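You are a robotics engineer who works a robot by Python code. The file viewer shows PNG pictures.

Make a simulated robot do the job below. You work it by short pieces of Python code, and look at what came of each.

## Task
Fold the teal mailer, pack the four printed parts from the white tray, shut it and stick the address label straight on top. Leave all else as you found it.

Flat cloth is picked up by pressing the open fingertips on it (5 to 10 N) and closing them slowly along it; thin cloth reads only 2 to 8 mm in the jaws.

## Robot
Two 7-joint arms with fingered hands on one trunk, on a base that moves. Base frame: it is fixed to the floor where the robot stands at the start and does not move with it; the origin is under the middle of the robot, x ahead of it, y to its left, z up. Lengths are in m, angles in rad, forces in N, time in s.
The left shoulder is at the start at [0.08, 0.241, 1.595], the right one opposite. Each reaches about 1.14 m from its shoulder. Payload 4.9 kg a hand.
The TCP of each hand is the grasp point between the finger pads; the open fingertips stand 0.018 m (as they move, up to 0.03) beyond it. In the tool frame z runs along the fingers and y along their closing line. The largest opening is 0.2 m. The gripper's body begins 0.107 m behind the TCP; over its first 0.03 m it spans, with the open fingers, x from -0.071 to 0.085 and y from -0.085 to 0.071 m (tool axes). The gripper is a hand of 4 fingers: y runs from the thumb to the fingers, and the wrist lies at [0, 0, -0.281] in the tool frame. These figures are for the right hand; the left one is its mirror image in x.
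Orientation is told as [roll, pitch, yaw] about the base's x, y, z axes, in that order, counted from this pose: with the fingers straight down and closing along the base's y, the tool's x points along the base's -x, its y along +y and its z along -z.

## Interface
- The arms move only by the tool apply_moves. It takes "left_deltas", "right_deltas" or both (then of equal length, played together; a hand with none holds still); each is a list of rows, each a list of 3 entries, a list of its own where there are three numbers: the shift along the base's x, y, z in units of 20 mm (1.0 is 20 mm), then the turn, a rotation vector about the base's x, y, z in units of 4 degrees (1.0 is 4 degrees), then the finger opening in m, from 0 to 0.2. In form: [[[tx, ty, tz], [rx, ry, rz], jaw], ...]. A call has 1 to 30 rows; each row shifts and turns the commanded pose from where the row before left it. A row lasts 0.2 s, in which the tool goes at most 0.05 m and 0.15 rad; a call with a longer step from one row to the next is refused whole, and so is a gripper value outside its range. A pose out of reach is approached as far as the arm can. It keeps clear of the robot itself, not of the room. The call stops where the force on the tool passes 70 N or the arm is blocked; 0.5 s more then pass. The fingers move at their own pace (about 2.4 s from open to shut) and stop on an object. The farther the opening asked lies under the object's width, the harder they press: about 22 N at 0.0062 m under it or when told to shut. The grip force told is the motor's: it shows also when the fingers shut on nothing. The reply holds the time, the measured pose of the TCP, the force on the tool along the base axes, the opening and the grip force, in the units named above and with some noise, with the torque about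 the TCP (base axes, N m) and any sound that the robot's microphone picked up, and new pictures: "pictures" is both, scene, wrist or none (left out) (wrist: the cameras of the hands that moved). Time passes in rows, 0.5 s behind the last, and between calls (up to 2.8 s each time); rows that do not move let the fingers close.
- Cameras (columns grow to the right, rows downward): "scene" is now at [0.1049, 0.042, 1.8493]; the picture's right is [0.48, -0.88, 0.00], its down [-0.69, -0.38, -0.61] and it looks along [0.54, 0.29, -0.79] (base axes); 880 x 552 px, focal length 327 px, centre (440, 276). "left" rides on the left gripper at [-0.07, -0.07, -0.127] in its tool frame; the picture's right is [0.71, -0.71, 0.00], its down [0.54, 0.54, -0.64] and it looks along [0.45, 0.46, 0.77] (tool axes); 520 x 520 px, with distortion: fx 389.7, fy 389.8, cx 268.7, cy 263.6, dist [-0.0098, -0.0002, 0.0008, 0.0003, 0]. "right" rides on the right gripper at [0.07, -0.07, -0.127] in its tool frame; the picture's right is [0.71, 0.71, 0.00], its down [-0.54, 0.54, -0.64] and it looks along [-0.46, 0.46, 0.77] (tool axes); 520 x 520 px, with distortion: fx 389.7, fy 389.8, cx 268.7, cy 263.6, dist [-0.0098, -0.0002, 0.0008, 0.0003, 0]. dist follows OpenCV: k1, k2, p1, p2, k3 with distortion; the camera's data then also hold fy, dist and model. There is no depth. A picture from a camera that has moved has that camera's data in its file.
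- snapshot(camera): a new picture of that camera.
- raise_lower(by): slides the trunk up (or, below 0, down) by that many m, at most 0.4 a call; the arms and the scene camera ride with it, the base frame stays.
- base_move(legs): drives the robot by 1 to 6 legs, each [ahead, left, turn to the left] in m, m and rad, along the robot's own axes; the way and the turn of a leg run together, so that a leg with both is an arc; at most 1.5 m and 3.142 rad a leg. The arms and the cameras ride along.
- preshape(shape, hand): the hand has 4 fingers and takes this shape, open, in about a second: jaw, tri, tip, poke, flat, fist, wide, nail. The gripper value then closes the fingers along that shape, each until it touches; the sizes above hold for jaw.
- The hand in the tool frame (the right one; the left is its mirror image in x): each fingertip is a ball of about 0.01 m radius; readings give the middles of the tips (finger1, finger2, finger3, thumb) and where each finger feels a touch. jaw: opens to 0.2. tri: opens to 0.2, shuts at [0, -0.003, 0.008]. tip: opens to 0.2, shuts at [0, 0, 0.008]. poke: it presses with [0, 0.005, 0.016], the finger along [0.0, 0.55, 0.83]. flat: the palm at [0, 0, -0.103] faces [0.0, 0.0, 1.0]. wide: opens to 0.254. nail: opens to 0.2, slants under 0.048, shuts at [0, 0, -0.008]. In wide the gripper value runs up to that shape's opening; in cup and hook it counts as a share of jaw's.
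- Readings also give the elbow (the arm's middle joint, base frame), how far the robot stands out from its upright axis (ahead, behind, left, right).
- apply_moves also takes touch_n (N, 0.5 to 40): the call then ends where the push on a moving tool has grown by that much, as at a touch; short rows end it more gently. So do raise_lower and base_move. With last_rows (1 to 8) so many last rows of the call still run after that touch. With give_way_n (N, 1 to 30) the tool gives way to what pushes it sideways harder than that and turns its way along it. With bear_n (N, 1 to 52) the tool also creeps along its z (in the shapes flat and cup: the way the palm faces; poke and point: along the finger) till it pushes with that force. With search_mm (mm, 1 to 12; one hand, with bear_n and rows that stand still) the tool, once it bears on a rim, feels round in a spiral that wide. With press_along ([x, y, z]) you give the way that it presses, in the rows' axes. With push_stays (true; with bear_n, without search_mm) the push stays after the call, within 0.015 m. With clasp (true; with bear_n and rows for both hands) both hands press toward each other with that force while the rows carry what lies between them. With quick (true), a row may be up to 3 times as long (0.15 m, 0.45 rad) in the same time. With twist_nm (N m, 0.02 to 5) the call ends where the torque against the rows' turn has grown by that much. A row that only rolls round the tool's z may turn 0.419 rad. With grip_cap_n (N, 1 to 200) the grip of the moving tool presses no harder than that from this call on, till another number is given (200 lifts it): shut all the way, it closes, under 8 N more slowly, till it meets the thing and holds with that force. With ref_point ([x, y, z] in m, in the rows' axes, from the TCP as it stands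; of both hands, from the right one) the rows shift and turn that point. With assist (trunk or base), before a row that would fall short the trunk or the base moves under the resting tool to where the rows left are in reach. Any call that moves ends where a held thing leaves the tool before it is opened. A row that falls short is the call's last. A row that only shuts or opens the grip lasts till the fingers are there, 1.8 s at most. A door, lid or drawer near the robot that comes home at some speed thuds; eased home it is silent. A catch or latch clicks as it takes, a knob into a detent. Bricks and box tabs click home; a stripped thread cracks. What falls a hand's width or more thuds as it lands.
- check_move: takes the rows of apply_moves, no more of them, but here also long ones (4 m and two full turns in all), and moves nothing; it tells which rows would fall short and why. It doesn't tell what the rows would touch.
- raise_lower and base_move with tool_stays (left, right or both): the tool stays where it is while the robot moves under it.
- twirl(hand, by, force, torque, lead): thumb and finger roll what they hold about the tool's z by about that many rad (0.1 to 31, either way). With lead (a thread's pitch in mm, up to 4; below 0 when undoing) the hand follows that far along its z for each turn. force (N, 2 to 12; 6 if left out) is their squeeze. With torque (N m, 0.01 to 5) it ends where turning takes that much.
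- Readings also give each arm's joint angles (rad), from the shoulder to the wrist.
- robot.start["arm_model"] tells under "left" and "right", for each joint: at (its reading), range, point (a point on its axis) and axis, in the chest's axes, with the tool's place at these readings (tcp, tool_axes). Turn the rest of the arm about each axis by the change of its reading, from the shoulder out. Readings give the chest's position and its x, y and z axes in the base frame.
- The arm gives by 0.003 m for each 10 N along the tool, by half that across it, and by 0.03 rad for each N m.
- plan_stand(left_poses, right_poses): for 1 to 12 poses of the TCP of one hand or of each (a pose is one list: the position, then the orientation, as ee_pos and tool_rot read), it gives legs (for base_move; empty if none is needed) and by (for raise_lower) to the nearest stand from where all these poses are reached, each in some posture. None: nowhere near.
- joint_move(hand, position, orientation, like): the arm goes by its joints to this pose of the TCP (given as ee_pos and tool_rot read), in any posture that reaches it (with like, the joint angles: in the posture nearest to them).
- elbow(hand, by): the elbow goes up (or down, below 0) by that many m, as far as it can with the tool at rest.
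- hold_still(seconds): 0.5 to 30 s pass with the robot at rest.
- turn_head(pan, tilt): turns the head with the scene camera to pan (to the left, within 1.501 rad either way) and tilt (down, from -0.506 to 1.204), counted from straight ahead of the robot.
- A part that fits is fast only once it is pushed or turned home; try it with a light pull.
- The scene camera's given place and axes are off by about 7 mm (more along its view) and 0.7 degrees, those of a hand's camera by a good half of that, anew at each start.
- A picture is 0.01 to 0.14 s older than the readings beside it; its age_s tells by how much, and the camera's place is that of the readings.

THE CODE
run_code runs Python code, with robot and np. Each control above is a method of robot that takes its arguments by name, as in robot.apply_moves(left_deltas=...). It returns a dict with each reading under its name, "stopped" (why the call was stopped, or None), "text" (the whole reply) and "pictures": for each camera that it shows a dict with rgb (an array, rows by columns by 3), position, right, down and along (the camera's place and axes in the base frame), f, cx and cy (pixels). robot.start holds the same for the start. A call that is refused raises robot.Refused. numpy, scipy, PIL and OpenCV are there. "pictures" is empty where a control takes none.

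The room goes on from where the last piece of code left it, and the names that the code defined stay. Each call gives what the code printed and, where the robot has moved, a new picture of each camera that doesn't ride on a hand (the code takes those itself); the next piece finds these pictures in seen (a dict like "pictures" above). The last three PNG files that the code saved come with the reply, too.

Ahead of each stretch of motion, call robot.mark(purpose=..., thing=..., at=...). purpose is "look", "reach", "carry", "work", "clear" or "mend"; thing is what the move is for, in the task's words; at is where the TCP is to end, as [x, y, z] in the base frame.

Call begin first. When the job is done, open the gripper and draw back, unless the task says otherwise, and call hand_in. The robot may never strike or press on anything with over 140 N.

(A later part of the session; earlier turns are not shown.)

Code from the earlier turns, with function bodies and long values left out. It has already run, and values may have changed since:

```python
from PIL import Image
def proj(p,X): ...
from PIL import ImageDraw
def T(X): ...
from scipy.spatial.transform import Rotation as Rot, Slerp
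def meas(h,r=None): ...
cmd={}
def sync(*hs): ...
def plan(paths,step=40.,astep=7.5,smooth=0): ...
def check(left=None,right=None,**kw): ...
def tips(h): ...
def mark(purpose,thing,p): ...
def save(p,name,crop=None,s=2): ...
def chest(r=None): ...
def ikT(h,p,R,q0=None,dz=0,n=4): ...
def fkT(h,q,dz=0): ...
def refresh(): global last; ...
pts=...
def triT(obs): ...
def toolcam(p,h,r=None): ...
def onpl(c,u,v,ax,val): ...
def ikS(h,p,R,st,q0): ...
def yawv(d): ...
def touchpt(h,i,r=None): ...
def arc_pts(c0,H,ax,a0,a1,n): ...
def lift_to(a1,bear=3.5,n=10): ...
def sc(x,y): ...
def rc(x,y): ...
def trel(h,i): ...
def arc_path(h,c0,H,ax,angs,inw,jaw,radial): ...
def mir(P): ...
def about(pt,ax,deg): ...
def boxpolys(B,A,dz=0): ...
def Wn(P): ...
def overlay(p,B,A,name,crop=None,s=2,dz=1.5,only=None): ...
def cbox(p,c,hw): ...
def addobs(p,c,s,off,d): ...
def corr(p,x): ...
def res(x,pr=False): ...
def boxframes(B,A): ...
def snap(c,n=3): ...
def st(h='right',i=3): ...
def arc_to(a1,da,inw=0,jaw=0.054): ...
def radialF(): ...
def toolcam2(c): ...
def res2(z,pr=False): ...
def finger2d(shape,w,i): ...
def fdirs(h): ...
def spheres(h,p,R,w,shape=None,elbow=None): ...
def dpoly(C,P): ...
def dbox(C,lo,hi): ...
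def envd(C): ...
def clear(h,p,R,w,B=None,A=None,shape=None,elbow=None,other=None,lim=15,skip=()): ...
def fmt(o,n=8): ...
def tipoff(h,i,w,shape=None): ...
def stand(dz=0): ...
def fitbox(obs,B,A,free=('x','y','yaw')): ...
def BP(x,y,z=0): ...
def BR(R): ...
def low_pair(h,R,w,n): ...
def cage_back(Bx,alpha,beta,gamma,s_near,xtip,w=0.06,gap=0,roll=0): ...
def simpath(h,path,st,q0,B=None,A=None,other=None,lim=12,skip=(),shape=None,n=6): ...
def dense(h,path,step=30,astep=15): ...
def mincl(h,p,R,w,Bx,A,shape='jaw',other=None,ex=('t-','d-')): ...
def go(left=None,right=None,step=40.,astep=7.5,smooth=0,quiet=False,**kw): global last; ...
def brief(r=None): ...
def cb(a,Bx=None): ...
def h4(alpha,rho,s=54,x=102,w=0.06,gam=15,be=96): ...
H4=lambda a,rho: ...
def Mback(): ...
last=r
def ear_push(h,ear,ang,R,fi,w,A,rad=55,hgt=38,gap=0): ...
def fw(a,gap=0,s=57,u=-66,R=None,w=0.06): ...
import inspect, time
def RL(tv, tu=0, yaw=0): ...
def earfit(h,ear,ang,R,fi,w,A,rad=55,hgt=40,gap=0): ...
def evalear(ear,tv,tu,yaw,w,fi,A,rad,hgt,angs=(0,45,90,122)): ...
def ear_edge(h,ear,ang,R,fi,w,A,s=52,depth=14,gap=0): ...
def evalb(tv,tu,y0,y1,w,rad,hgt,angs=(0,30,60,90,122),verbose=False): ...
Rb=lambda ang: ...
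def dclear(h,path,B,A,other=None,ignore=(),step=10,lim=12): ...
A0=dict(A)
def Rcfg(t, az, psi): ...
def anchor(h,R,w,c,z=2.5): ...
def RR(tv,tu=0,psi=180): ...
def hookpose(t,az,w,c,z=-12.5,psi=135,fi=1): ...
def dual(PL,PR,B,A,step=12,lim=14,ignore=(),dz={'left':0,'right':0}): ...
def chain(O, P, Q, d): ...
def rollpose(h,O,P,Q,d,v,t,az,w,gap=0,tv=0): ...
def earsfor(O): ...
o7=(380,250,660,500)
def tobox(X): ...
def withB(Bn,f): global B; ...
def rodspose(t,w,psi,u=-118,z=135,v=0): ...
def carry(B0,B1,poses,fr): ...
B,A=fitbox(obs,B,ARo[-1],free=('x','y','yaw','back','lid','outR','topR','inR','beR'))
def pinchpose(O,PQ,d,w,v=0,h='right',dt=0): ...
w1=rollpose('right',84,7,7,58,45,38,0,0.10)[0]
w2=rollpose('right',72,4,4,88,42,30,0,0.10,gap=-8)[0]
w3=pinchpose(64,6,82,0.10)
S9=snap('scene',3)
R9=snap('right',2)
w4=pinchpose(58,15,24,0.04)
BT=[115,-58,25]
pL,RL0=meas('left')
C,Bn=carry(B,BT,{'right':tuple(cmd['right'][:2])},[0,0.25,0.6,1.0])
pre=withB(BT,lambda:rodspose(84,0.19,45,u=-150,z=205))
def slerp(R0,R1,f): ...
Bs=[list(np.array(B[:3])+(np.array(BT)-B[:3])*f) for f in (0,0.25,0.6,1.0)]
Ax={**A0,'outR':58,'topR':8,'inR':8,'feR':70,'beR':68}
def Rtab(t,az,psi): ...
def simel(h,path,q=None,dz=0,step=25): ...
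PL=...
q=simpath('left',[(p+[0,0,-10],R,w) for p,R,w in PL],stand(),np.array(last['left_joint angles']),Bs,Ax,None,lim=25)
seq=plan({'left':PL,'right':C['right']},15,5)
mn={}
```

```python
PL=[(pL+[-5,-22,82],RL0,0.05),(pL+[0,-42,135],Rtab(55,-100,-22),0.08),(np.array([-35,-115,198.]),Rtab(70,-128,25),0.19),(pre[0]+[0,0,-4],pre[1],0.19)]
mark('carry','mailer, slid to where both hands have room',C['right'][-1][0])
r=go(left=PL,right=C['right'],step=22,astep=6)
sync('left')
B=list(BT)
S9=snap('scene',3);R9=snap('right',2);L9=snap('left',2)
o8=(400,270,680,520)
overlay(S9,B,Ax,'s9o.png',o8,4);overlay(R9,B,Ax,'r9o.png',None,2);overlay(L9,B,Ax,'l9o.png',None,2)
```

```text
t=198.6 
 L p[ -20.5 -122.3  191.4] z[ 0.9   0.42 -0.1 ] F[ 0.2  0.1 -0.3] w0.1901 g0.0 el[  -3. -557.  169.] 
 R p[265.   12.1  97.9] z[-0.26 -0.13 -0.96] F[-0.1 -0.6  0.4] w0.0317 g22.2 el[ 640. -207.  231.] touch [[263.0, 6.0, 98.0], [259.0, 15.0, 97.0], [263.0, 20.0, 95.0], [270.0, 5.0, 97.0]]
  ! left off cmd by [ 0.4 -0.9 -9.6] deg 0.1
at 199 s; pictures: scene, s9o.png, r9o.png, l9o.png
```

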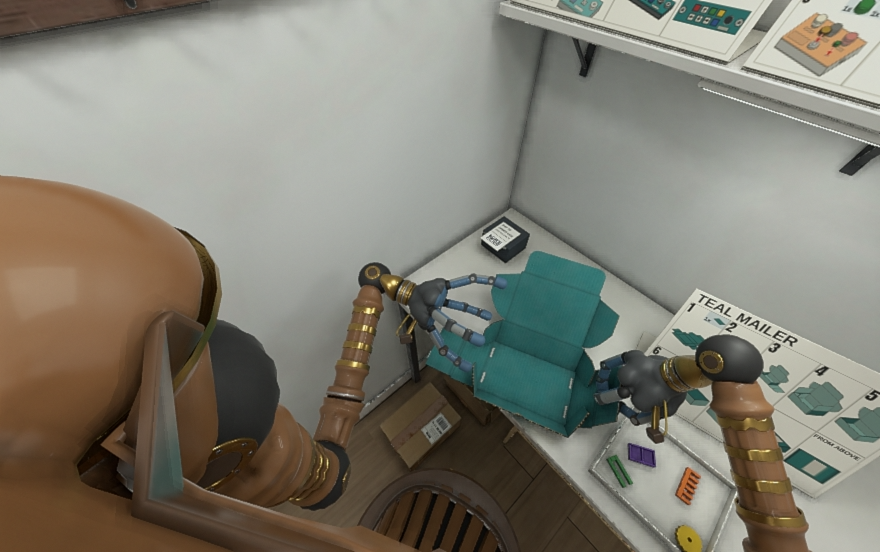

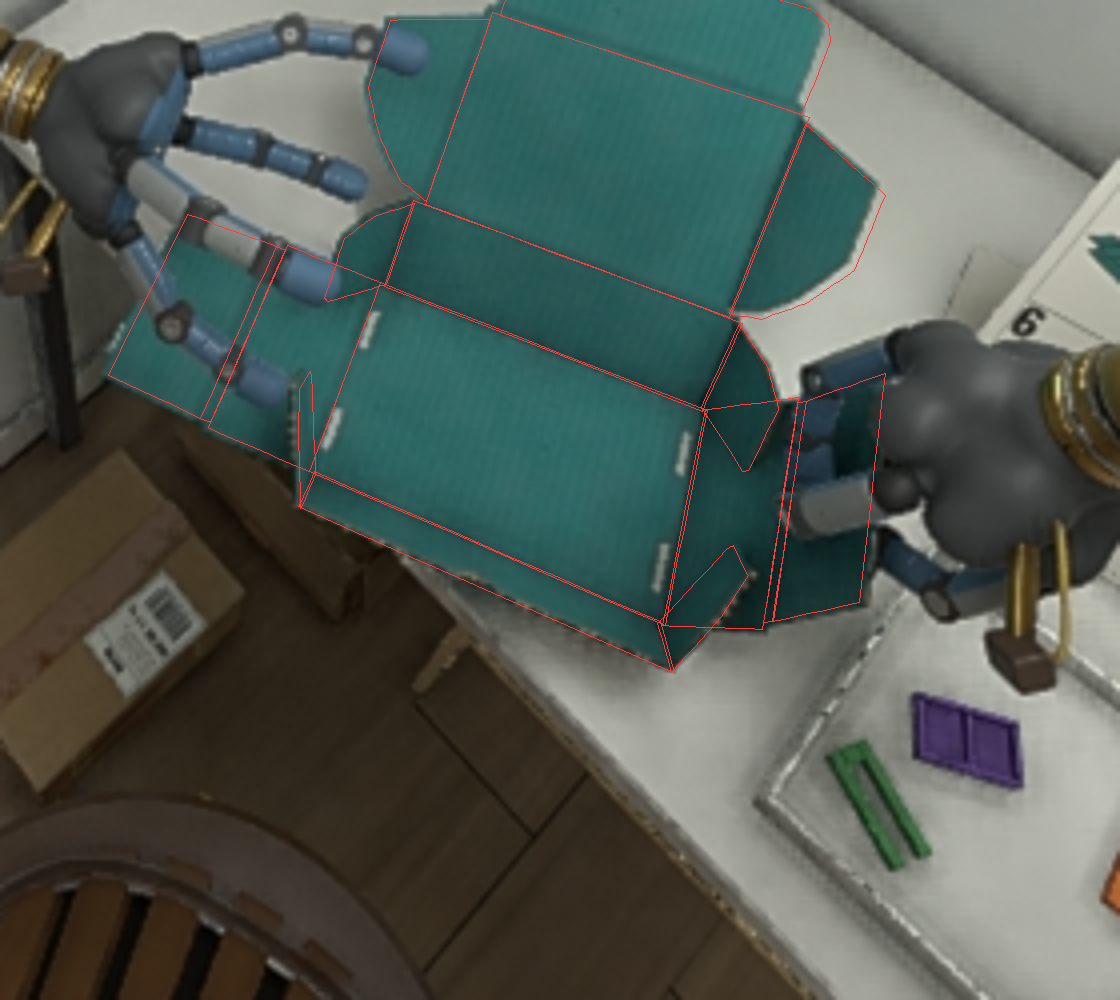

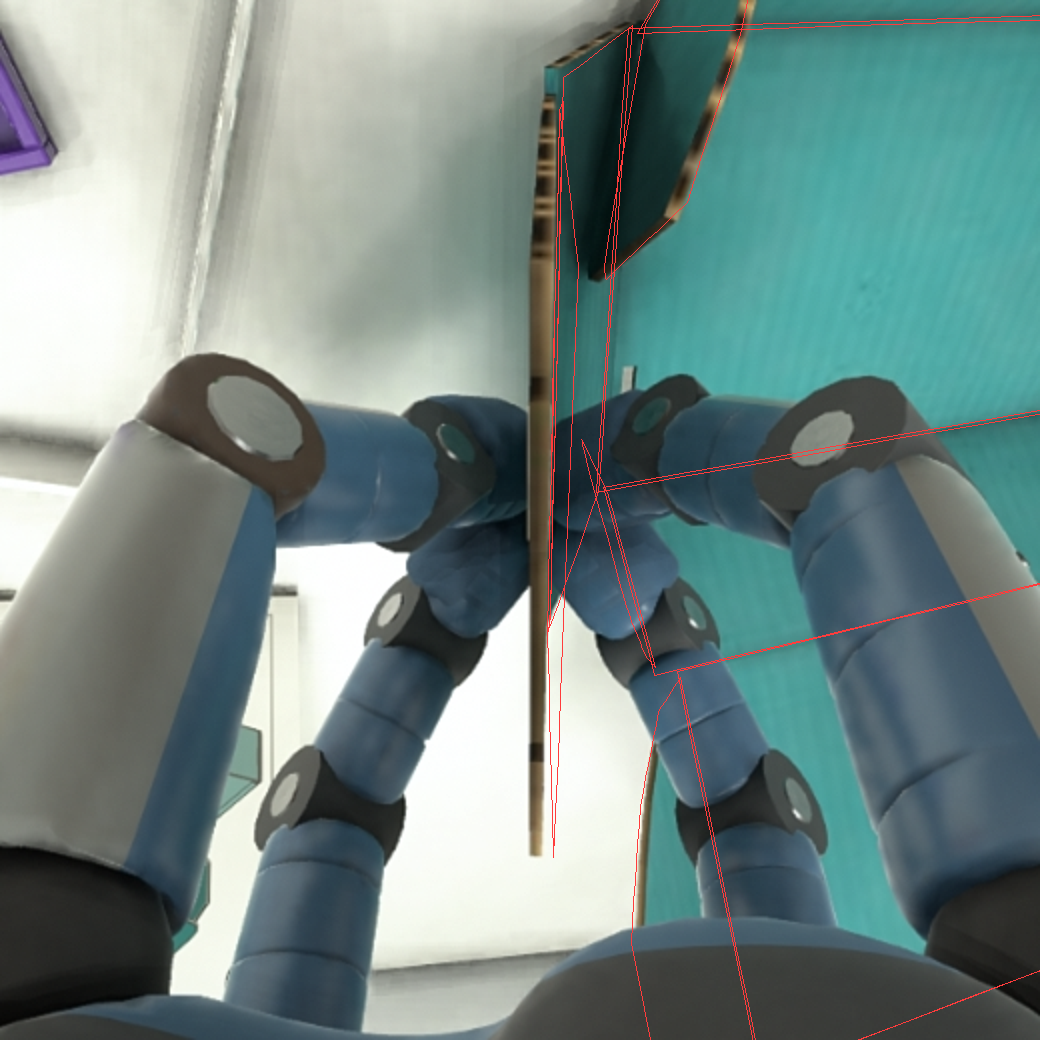

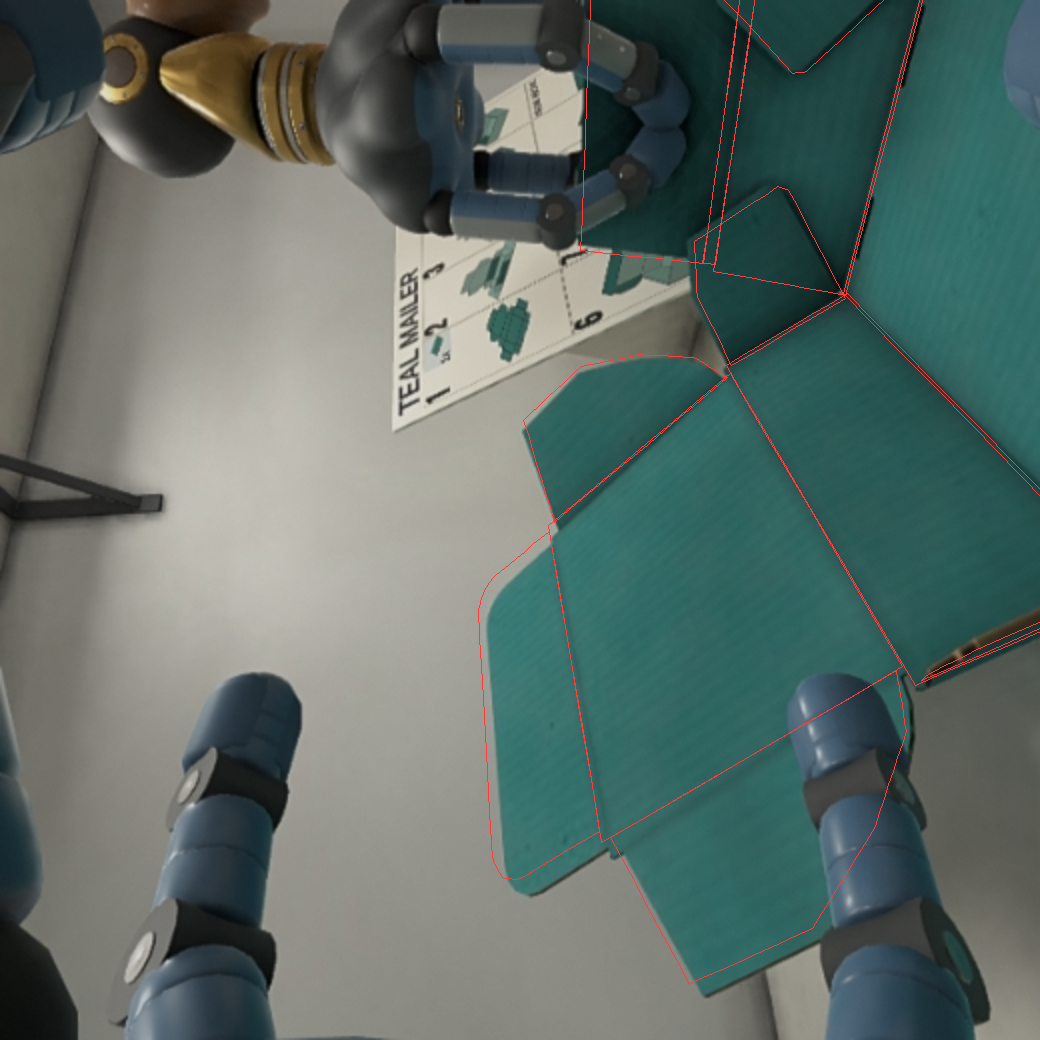

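```python
obs=[(S9,o8,4,dict(s4=(371,330),s3=(333,429),s2=(683,454),s1=(661,567),iLf=(108,377),fL=(298,508),fR=(672,673),feL=(293,388),beL=(343,240),beL0=(327,300),feR=(753,577),lR=(806,118),dR=(879,187),lL=(490,8),dL=(386,19))),
     (L9,(0,0),2,dict(bL=(919,688),lL=(614,855),dL=(707,996),dR=(523,430),beR=(691,241),iRb=(579,250),bR=(727,369))),
     (R9,(0,0),2,dict(oRf=(546,67),feR=(672,218),feR0=(596,280),iRb=(536,856)))]
B,A=fitbox(obs,B,Ax,free=('x','y','yaw','back','front','lid','outR','topR','beR','feR','feL','beL','dustR'))
A0=dict(A)
def earpt(ear,s,A):
    sg=1 if ear[-1]=='R' else -1;f=1 if ear[0]=='b' else -1
    return (boxframes(B,A)[ear]@[sg*(112.5+s),f*(74+np.interp(s,[0,42.5,68],[69,66.7,54])),0,1])[:3]
for dl in (None,25,15,8,2,-2):
    Ai=dict(A0) if dl is None else {**A0,'front':90-dl,'back':90-dl}
    print(dl,[[tobox(earpt(e,s,Ai)).round().tolist() for s in (42.5,55,68)] for e in('feL','beL')])
print(np.round(np.array(last['left_fingertips'])*1000,1).tolist())
```

```text
fit {'x': 114.6, 'y': -59.1, 'yaw': 25.4, 'back': 56.1, 'front': 54.5, 'lid': -15.1, 'outR': 55.4, 'topR': 9.4, 'beR': 62.8, 'feR': 68.1, 'feL': 65.1, 'beL': 61.4, 'dustR': 48.1} res px [0.2 0.5 0.9 0.8 0.6 0.8 1.5 0.4 0.4 0.8 1.1 1.2 1.  0.8 0.7 1.6 1.3 1.9 0.8 1.8 2.3 1.5 0.8 0.6 0.5 0.8]
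None [[[-130.0, -81.0, 78.0], [-136.0, -69.0, 79.0], [-141.0, -55.0, 81.0]], [[-133.0, 80.0, 77.0], [-139.0, 68.0, 78.0], [-145.0, 55.0, 79.0]]]
25 [[[-130.0, -67.0, 78.0], [-136.0, -54.0, 77.0], [-141.0, -41.0, 76.0]], [[-133.0, 68.0, 77.0], [-139.0, 56.0, 76.0], [-145.0, 43.0, 75.0]]]
15 [[[-130.0, -54.0, 75.0], [-136.0, -41.0, 72.0], [-141.0, -28.0, 69.0]], [[-133.0, 55.0, 75.0], [-139.0, 43.0, 72.0], [-145.0, 30.0, 69.0]]]
8 [[[-130.0, -45.0, 72.0], [-136.0, -33.0, 68.0], [-141.0, -20.0, 63.0]], [[-133.0, 46.0, 72.0], [-139.0, 35.0, 68.0], [-145.0, 22.0, 63.0]]]
2 [[[-130.0, -38.0, 69.0], [-136.0, -26.0, 63.0], [-141.0, -14.0, 57.0]], [[-133.0, 39.0, 69.0], [-139.0, 28.0, 63.0], [-145.0, 16.0, 57.0]]]
-2 [[[-130.0, -33.0, 66.0], [-136.0, -22.0, 60.0], [-141.0, -10.0, 53.0]], [[-133.0, 34.0, 66.0], [-139.0, 24.0, 60.0], [-145.0, 12.0, 53.0]]]
[[-104.5, -0.6, 8.1], [0.6, 104.5, 7.6], [104.7, 0.0, 7.5], [-0.4, -105.4, 7.9]]
at 199 s; pictures: none, as the robot has not moved
```

```python
from scipy.optimize import brentq
def rods(dl,s,drag=0,th=None,pen=0.3,A=None):
    A=A or A0
    Ai={**A,'front':90-dl-0.8*dl/35,'back':90-dl+0.8*dl/35}
    if th is not None: Ai.update(feL=th,beL=th)
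    Ef,Eb=tobox(earpt('feL',s,Ai)),tobox(earpt('beL',s,Ai))
    vc=(Eb[1]-Ef[1])/2-11*np.sin(np.radians(26.5-dl));u=(Ef[0]+Eb[0])/2+drag;v0=(Ef[1]+Eb[1])/2
    mid=lambda w:finger2d('jaw',w,1)[2:].mean(0)
    w=brentq(lambda w:mid(w)[0]/2**.5-vc,0,0.2) if mid(0)[0]/2**.5<vc<mid(0.2)[0]/2**.5 else (0.0 if vc<20 else 0.2)
    P=finger2d('jaw',w,1);sl=lambda a,b:np.degrees(np.arctan2((P[a,0]-P[b,0])/2**.5,P[b,1]-P[a,1]))
    t=float(np.clip(90-(0.75*sl(2,3)+0.25*sl(1,2))+2,56,86))
    R=Rcfg(t,180,45);m=mid(w)
    low=np.argsort([(R@tipoff('left',i,w))[2] for i in range(4)])[:2]
    off=np.mean([R@(m[0]*fdirs('left')[i]+[0,0,m[1]]) for i in low],axis=0)
    p=BP(u,v0,(Ef[2]+Eb[2])/2+11)-off;PP=boxpolys(B,Ai)
    def gap(dz):
        S,nm=spheres('left',p+[0,0,dz],R,w);return np.mean([(dpoly(S[:,:3],PP[k])-S[:,3]).min() for k in('feL','beL')])+pen
    dz=brentq(gap,-5,15);return (p+[0,0,dz],R,round(w,4)),Ai,t
RD=[];RA_=[]
dls=np.linspace(34.7,0,15)
for dl in dls:
    f=1-dl/34.7;wp,Ai,t=rods(dl,52+6*f,th=63+5*f);RD.append(wp);RA_.append(Ai);print('%.0f w%.3f t%.0f'%(dl,wp[2],t),tobox(wp[0]).round(1))
oR=spheres('right',*meas('right'),0.0,elbow=T(last['right_elbow'])*1000)[0]
q=simpath('left',RD[::2],stand(),np.array(last['left_joint angles']),B,RA_[::2],oR,lim=12,n=9)
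print(fmt(clear('right',*meas('right'),0.0,B,RA_[-1],lim=20,skip=('inR','topR','outR')),8))
```

```text
35 w0.190 t86 [-127.    -1.1  161.2]
32 w0.174 t86 [-127.5   -1.   156.8]
30 w0.159 t86 [-128.1   -0.9  152.2]
27 w0.143 t85 [-127.7   -0.8  147.3]
25 w0.128 t80 [-123.8   -0.7  141.5]
22 w0.114 t76 [-121.2   -0.7  135.6]
20 w0.099 t72 [-119.1   -0.6  129.3]
17 w0.085 t67 [-117.7   -0.5  122.9]
15 w0.071 t62 [-117.    -0.4  116.5]
12 w0.058 t59 [-117.2   -0.3  110.2]
10 w0.046 t58 [-118.8   -0.3  104.7]
7 w0.035 t57 [-120.4   -0.2   99.1]
5 w0.024 t57 [-122.1   -0.1   93.6]
2 w0.014 t56 [-123.9   -0.1   88.1]
0 w0.003 t56 [-125.7    0.    82.6]
[   0. -114.  161.] e0 q4 1.8 q6 -1.8 q7 -0.7 f4d-feL:-2 f3d-beL:-2 f3t-beL:-2 f4t-feL:-2 f4m-feL:3 f3m-beL:3
[  -1. -115.  152.] e0 q4 1.8 q6 -1.8 q7 -0.7 f4d-feL:-2 f3d-beL:-2 f4t-feL:-1 f3t-beL:-0 f4m-feL:2 f3m-beL:2
[   3. -113.  142.] e0 q4 1.8 q6 -1.8 q7 -0.7 f4d-feL:-2 f3d-beL:-2 f4t-feL:0 f3t-beL:0 f4m-feL:2 f3m-beL:2
[   7. -111.  129.] e0 q4 1.9 q6 -1.8 q7 -0.6 f4d-feL:-2 f3d-beL:-2 f4t-feL:0 f3t-beL:1 f4m-feL:1 f3m-beL:1
[   9. -110.  116.] e0 q4 2.0 q6 -1.8 q7 -0.6 f4d-feL:-2 f3d-beL:-2 f4t-feL:1 f4m-feL:1 f3m-beL:1 f3t-beL:1
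[   7. -110.  105.] e0 q4 2.0 q6 -1.8 q7 -0.6 f4d-feL:-2 f3d-beL:-2 f4m-feL:1 f3m-beL:1 f4t-feL:1 f3t-beL:1
[   4. -112.   94.] e0 q4 2.0 q6 -1.8 q7 -0.6 f4d-feL:-2 f3d-beL:-2 f4m-feL:0 f3m-beL:0 f4t-feL:2 f3t-beL:2
[   1. -113.   83.] e0 q4 1.9 q6 -1.8 q7 -0.6 f4d-feL:-2 f3d-beL:-2 f4m-feL:0 f3m-beL:0 f3t-beL:2 f4t-feL:2
f2p-dustR:-4 f2m-dustR:-1
at 199 s; pictures: none, as the robot has not moved
```

```python
RD=[];RA_=[]
dls=np.linspace(34.7,0,25)
for dl in dls:
    f=1-dl/34.7;wp,Ai,t=rods(dl,52+6*f,th=63+5*f,pen=0.8);RD.append(wp);RA_.append(Ai)
mark('work','long walls, drawn upright by the left ears',RD[-1][0])
r=go(left=[(RD[0][0]+[0,0,8],RD[0][1],RD[0][2],20)]+RD[:12],step=10)
def look(A,o=None,cams=('scene','left','right')):
    global S9,L9,R9
    o=o or o8
    if 'scene' in cams: S9=snap('scene',3);overlay(S9,B,A,'s9o.png',o,4)
    if 'left' in cams: L9=snap('left',2);overlay(L9,B,A,'l9o.png',None,2)
    if 'right' in cams: R9=snap('right',2);overlay(R9,B,A,'r9o.png',None,2)
look(RA_[11]);print(dls[11])
```

```text
t=201.9 
 L p[   6.5 -111.   129. ] z[ 0.84  0.41 -0.35] F[-1.4  1.1  3. ] w0.0937 g0.1 el[  -5. -570.  170.] touch [None, None, [-39.0, -75.0, 77.0], None]
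 R p[265.1  12.2  97.8] z[-0.26 -0.13 -0.96] F[ 0.5  0.3 -0.6] w0.0312 g21.9 el[ 640. -207.  233.] touch [[263.0, 7.0, 98.0], [259.0, 15.0, 97.0], [262.0, 20.0, 95.0], [270.0, 6.0, 96.0]]
18.795833333333334
at 203 s; pictures: scene, s9o.png, l9o.png, r9o.png
```

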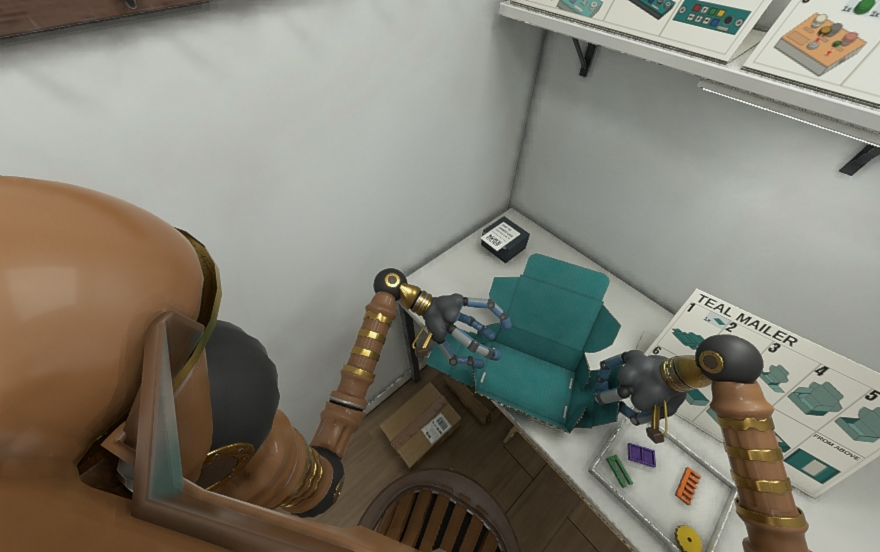

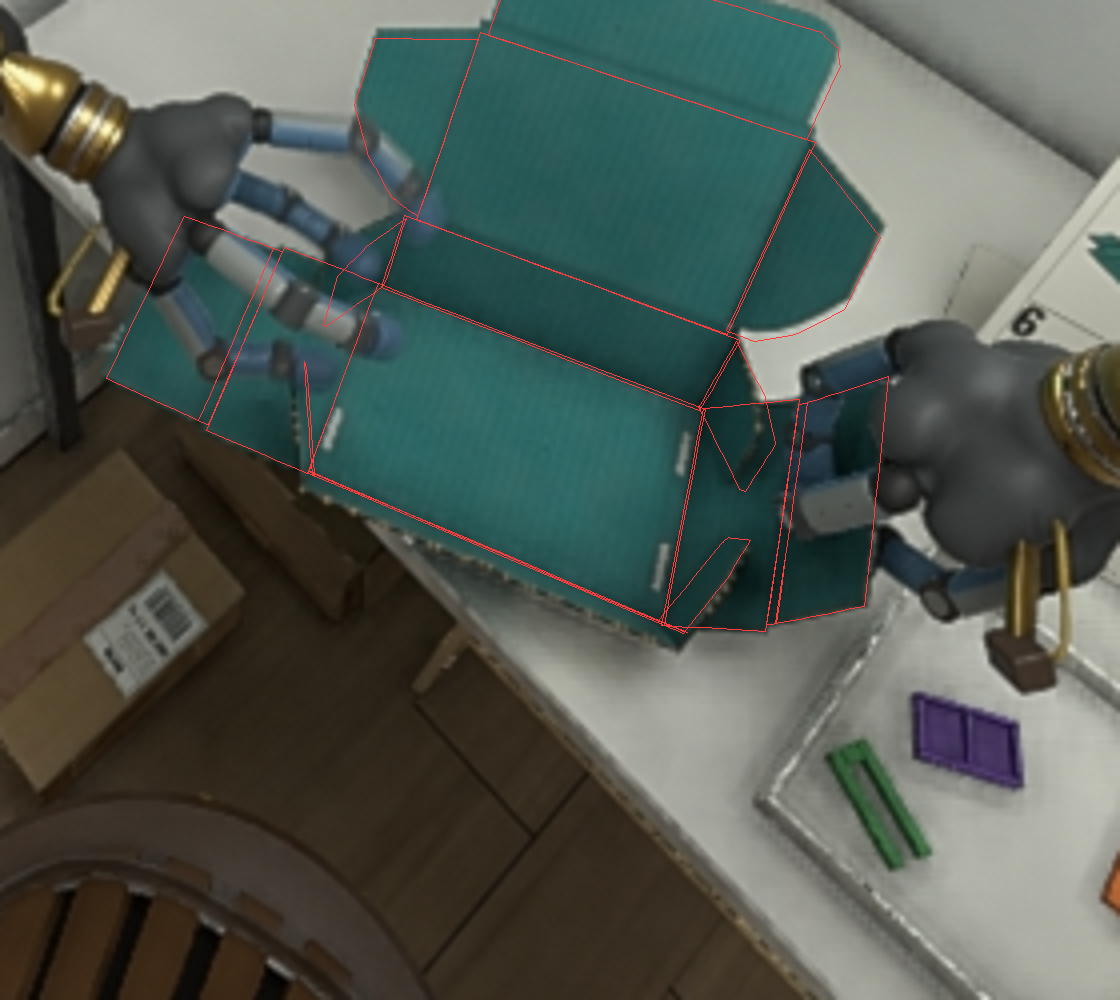

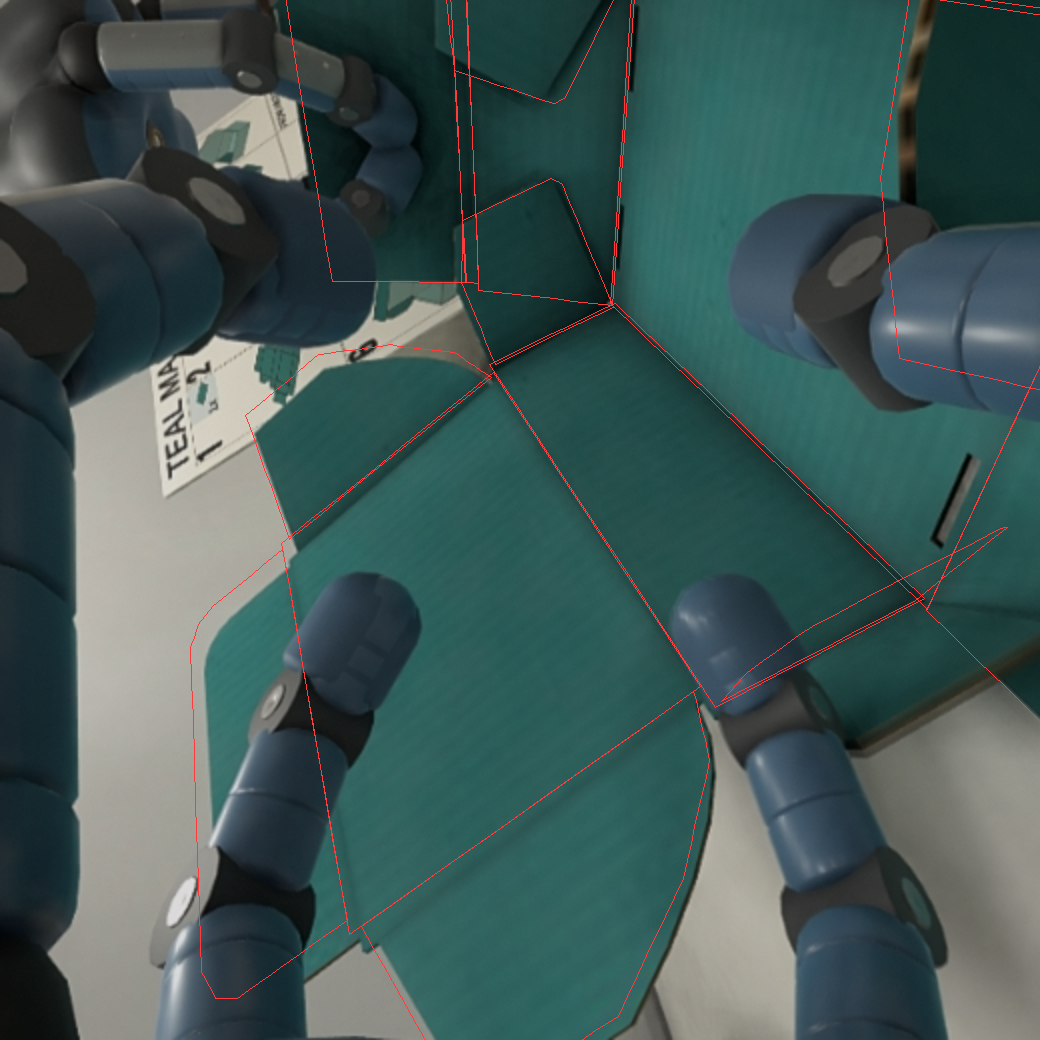

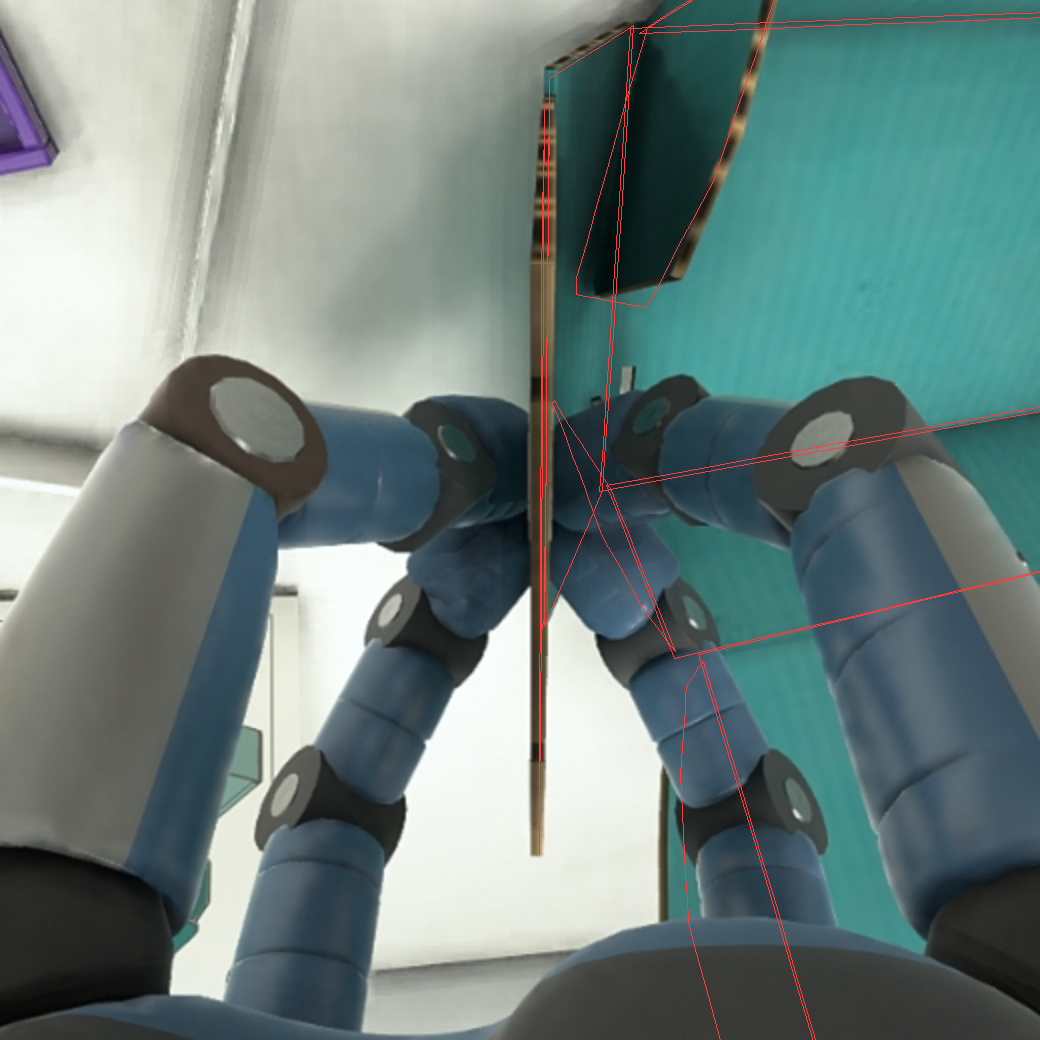

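```python
obs=[(S9,o8,4,dict(s3=(333,429),s2=(683,454),s1=(661,567),iLf=(108,377),fL=(302,489),fR=(680,652),lR=(812,130),dR=(884,229),lL=(481,21),dL=(376,29),bR=(739,333))),
     (L9,(0,0),2,dict(s4=(955,499),lL=(364,953),dR=(254,433),beR=(454,230),beL2=(856,750),feR=(436,47),feL2=(909,88))),
     (R9,(0,0),2,dict(oRf=(546,67),feR=(678,277),feR0=(596,294),iRb=(536,856)))]
B,A=fitbox(obs,B,RA_[11],free=('x','y','yaw','back','front','lid','beR','feR','feL','beL','dustR'))
overlay(L9,B,A,'l9o.png',None,2)
print([tobox(t).round(1) for t in tips('left')], tobox(touchpt('left',2)).round(1))
for e in('feL','beL'): print(e,[tobox(earpt(e,s,A)).round().tolist() for s in (20,42.5,55,68)])
print(fmt(clear('left',*meas('left'),0.0937,B,A,lim=12),10))
```

```text
fit {'x': 114.9, 'y': -60.0, 'yaw': 25.7, 'back': 69.3, 'front': 63.3, 'lid': -15.4, 'beR': 56.1, 'feR': 71.7, 'feL': 62.7, 'beL': 39.1, 'dustR': 47.2} res px [ 0.7  0.7  0.8  1.4  0.8  0.9  1.2  1.   1.6  1.7  1.3  1.4  5.   1.8  2.4 35.   3.2  0.   0.8  1.2  1.6  1.6]
[array([-98.1, -39.7, 164. ]), array([-97.1,  41.8, 164.8]), array([-125.6,   40.1,   92.7]), array([-125.9,  -39. ,   88.5])] [-145.    53.1   77.5]
feL [[-122.0, -89.0, 70.0], [-132.0, -70.0, 78.0], [-138.0, -58.0, 77.0], [-144.0, -44.0, 76.0]]
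beL [[-128.0, 86.0, 69.0], [-145.0, 72.0, 73.0], [-155.0, 63.0, 70.0], [-165.0, 53.0, 67.0]]
f4m-feL:-3 f4d-feL:-2 f4t-feL:4 f3m-beL:7
at 203 s; pictures: l9o.png
```

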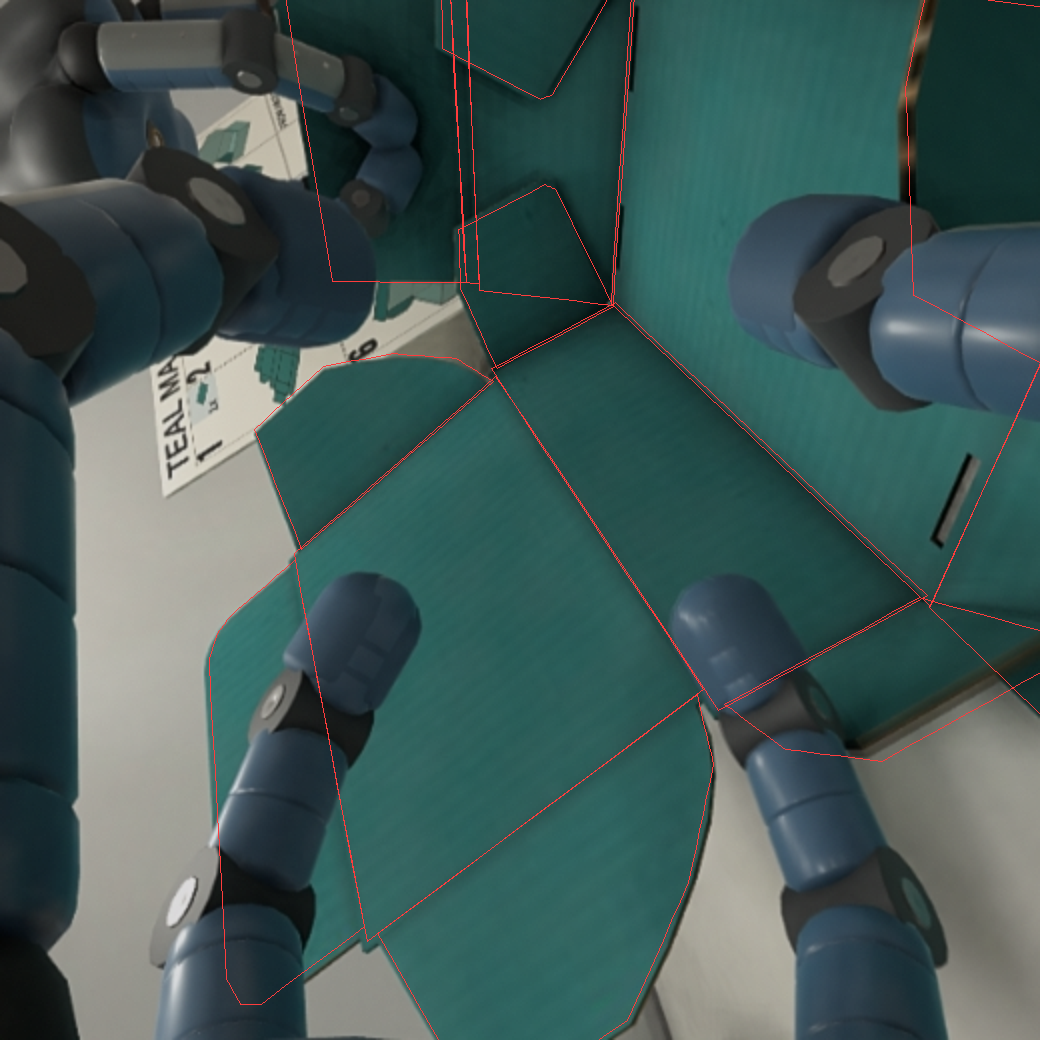

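```python
obs[1]=(L9,(0,0),2,dict(s4=(955,499),lL=(364,953),dR=(254,433),beR=(454,230),beL=(856,750),feR=(436,47),feL2=(909,88)))
B,A=fitbox(obs,B,A,free=('x','y','yaw','back','front','lid','beR','feR','feL','beL','dustR'))
for e in('feL','beL'): print(e,[tobox(earpt(e,s,A)).round().tolist() for s in (20,42.5,55,68)])
p,R=meas('left');P=finger2d('jaw',0.0937,1)
for i in (2,3): print(i,[tobox(p+R@(a*fdirs('left')[i]+[0,0,b])).round(1).tolist() for a,b in P[1:]])
print(tobox(p),tobox(cmd['left'][0]),np.round(np.array(last['left_fingertips'])*1000,1).tolist(),last['left_touch'],last['left_moment'])
S10=snap('scene',6);c=cbox(S10,BP(-135,0,70),(35,35));save(S10,'s10.png',c,12);overlay(S10,B,A,'s10o.png',c,12,dz=0)
overlay(L9,B,A,'l9o.png',None,2,dz=0)
```

```text
fit {'x': 115.0, 'y': -59.8, 'yaw': 25.6, 'back': 65.9, 'front': 63.1, 'lid': -10.6, 'beR': 65.6, 'feR': 71.8, 'feL': 62.5, 'beL': 44.7, 'dustR': 49.1} res px [0.7 0.8 0.9 1.2 0.8 0.8 0.9 1.6 1.2 1.2 0.6 1.5 4.4 1.4 3.3 0.3 3.  0.2 0.8 1.3 1.7 1.2]
feL [[-122.0, -89.0, 70.0], [-132.0, -71.0, 78.0], [-138.0, -58.0, 77.0], [-144.0, -45.0, 76.0]]
beL [[-127.0, 89.0, 69.0], [-143.0, 74.0, 74.0], [-152.0, 63.0, 72.0], [-161.0, 52.0, 70.0]]
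2 [[-186.0, 57.1, 93.9], [-147.9, 50.9, 86.3], [-126.2, 41.1, 88.6]]
3 [[-186.0, -55.4, 93.4], [-147.9, -49.1, 85.9], [-126.2, -39.3, 88.2]]
[-119.962    0.714  129.   ] [-118.5838    0.7209  126.1524] [[-57.4, 0.0, 8.1], [-0.2, 58.2, 8.8], [53.1, 1.9, 7.3], [-0.2, -56.6, 8.4]] [None, None, [0.0772, -0.0039, -0.0056], None] [0.13, -0.03, 0.04]
at 203 s; pictures: s10.png, s10o.png, l9o.png
```

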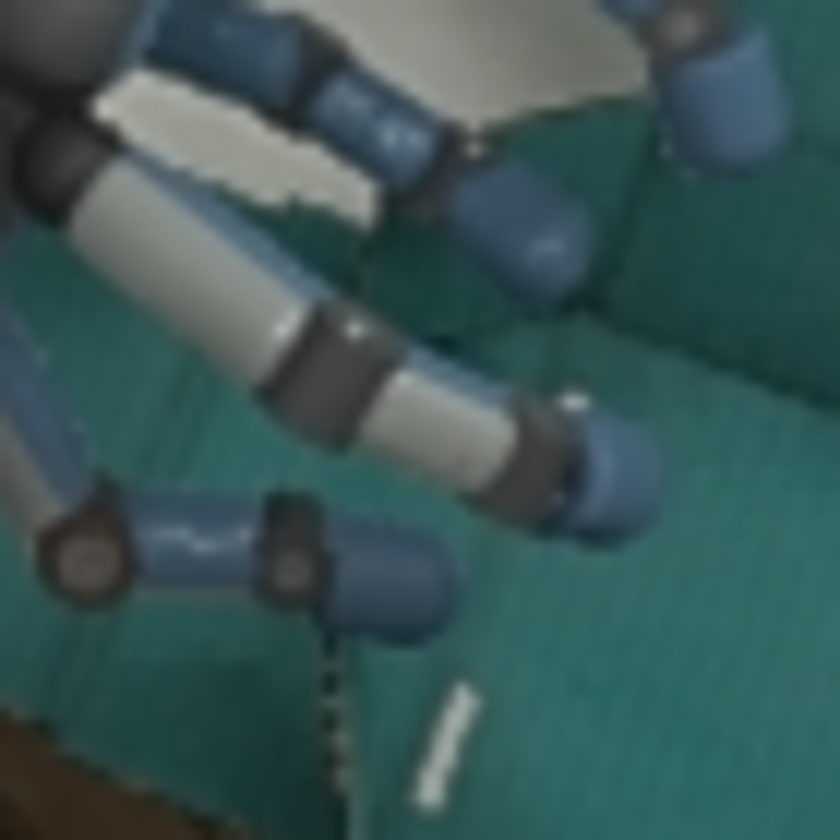

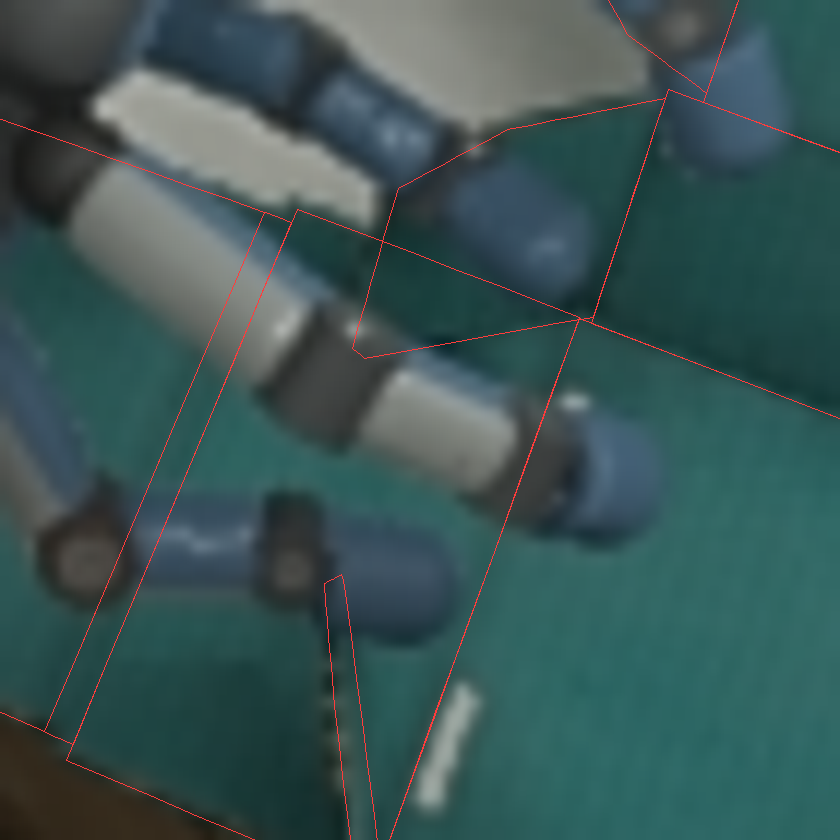

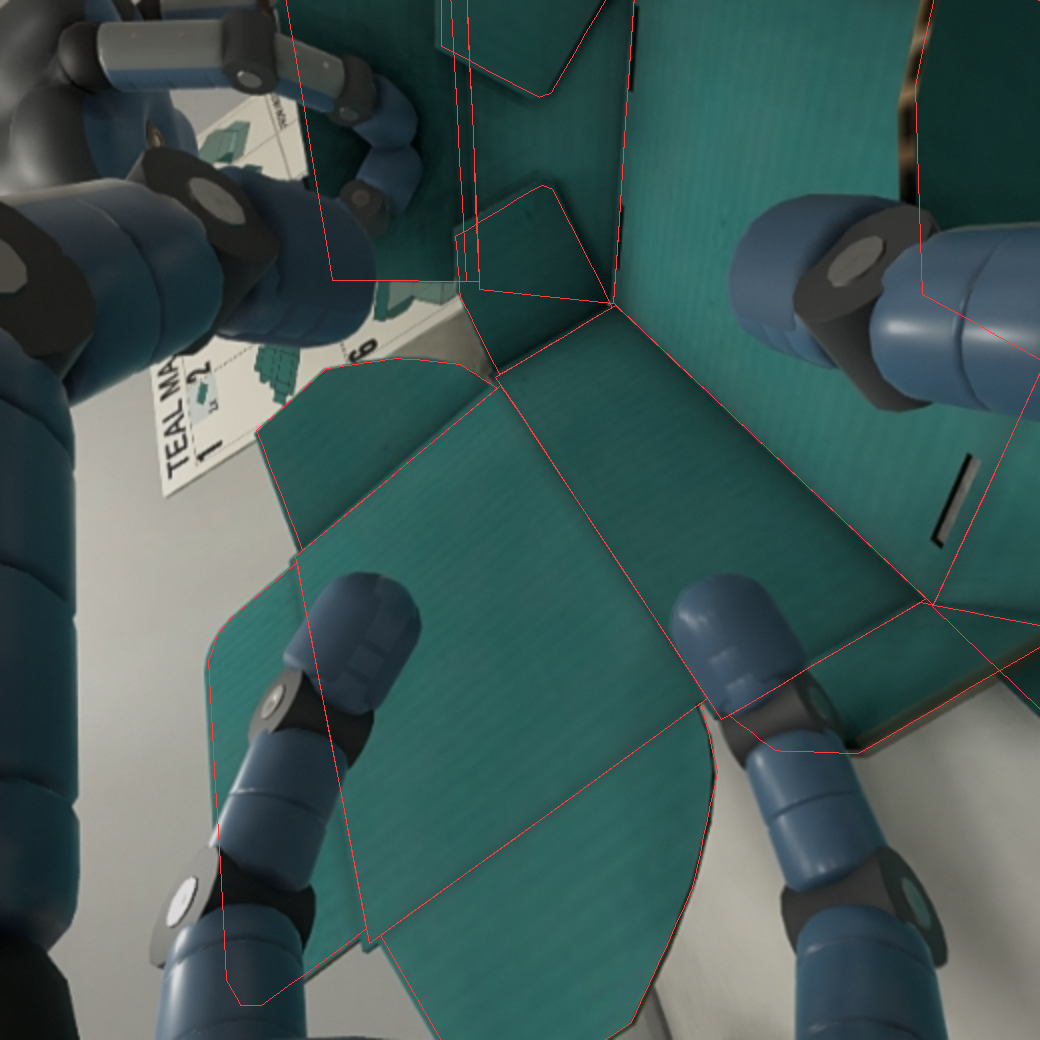

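```python
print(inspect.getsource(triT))
X=triT([(L9,856/2,750/2),(S10,c[0]+378/12,c[1]+185/12)]);print(X, tobox(X if np.abs(X).max()>5 else X*1000))
def dots(p,pts,name,crop=None,s=2):
    im=Image.fromarray(p['rgb']);crop=crop or (0,0)+im.size;im=im.crop(crop);im=im.resize((int(im.size[0]*s),int(im.size[1]*s)),Image.BICUBIC);d=ImageDraw.Draw(im)
    for X,col in pts:
        u,v=(proj(p,Wn(np.array(X)))-crop[:2])*s;d.ellipse([u-4,v-4,u+4,v+4],fill=col)
    im.save(name)
pts=[(p+R@(a*fdirs('left')[i]+[0,0,b]),'yellow') for i in range(4) for a,b in P]+[(touchpt('left',2),'red')]+[(earpt(e,s,A),'magenta') for e in('feL','beL') for s in (0,20,42.5,55,68)]
dots(S10,pts,'s10.png',c,12);L10=snap('left',4);dots(L10,pts,'l10.png',(300,230,520,450),4)
```

```text
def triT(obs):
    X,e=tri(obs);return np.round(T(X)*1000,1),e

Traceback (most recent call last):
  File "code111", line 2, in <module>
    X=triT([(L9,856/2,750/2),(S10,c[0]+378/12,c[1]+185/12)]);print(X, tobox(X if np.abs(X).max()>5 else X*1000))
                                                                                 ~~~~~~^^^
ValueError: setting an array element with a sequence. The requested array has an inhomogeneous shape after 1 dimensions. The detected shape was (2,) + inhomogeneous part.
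at 203 s; pictures: none, as the robot has not moved
```

```python
X,e=triT([(L9,856/2,750/2),(S10,c[0]+378/12,c[1]+185/12)]);print(tobox(X),e)
def dots(p,pts,name,crop=None,s=2):
    im=Image.fromarray(p['rgb']);crop=crop or (0,0)+im.size;im=im.crop(crop);im=im.resize((int(im.size[0]*s),int(im.size[1]*s)),Image.BICUBIC);d=ImageDraw.Draw(im)
    for X,col in pts:
        u,v=(proj(p,Wn(np.array(X)))-crop[:2])*s;d.ellipse([u-4,v-4,u+4,v+4],fill=col)
    im.save(name)
pts=[(p+R@(a*fdirs('left')[i]+[0,0,b]),'yellow') for i in range(4) for a,b in P]+[(touchpt('left',2),'red')]+[(earpt(e,s,A),'magenta') for e in('feL','beL') for s in (0,20,42.5,55,68)]
dots(S10,pts,'s10.png',c,12);L10=snap('left',4);dots(L10,pts,'l10.png',(300,230,520,450),4)
```

```text
[-163.667    47.6725   74.4   ] [0.0016, 0.0016]
at 203 s; pictures: s10.png, l10.png
```

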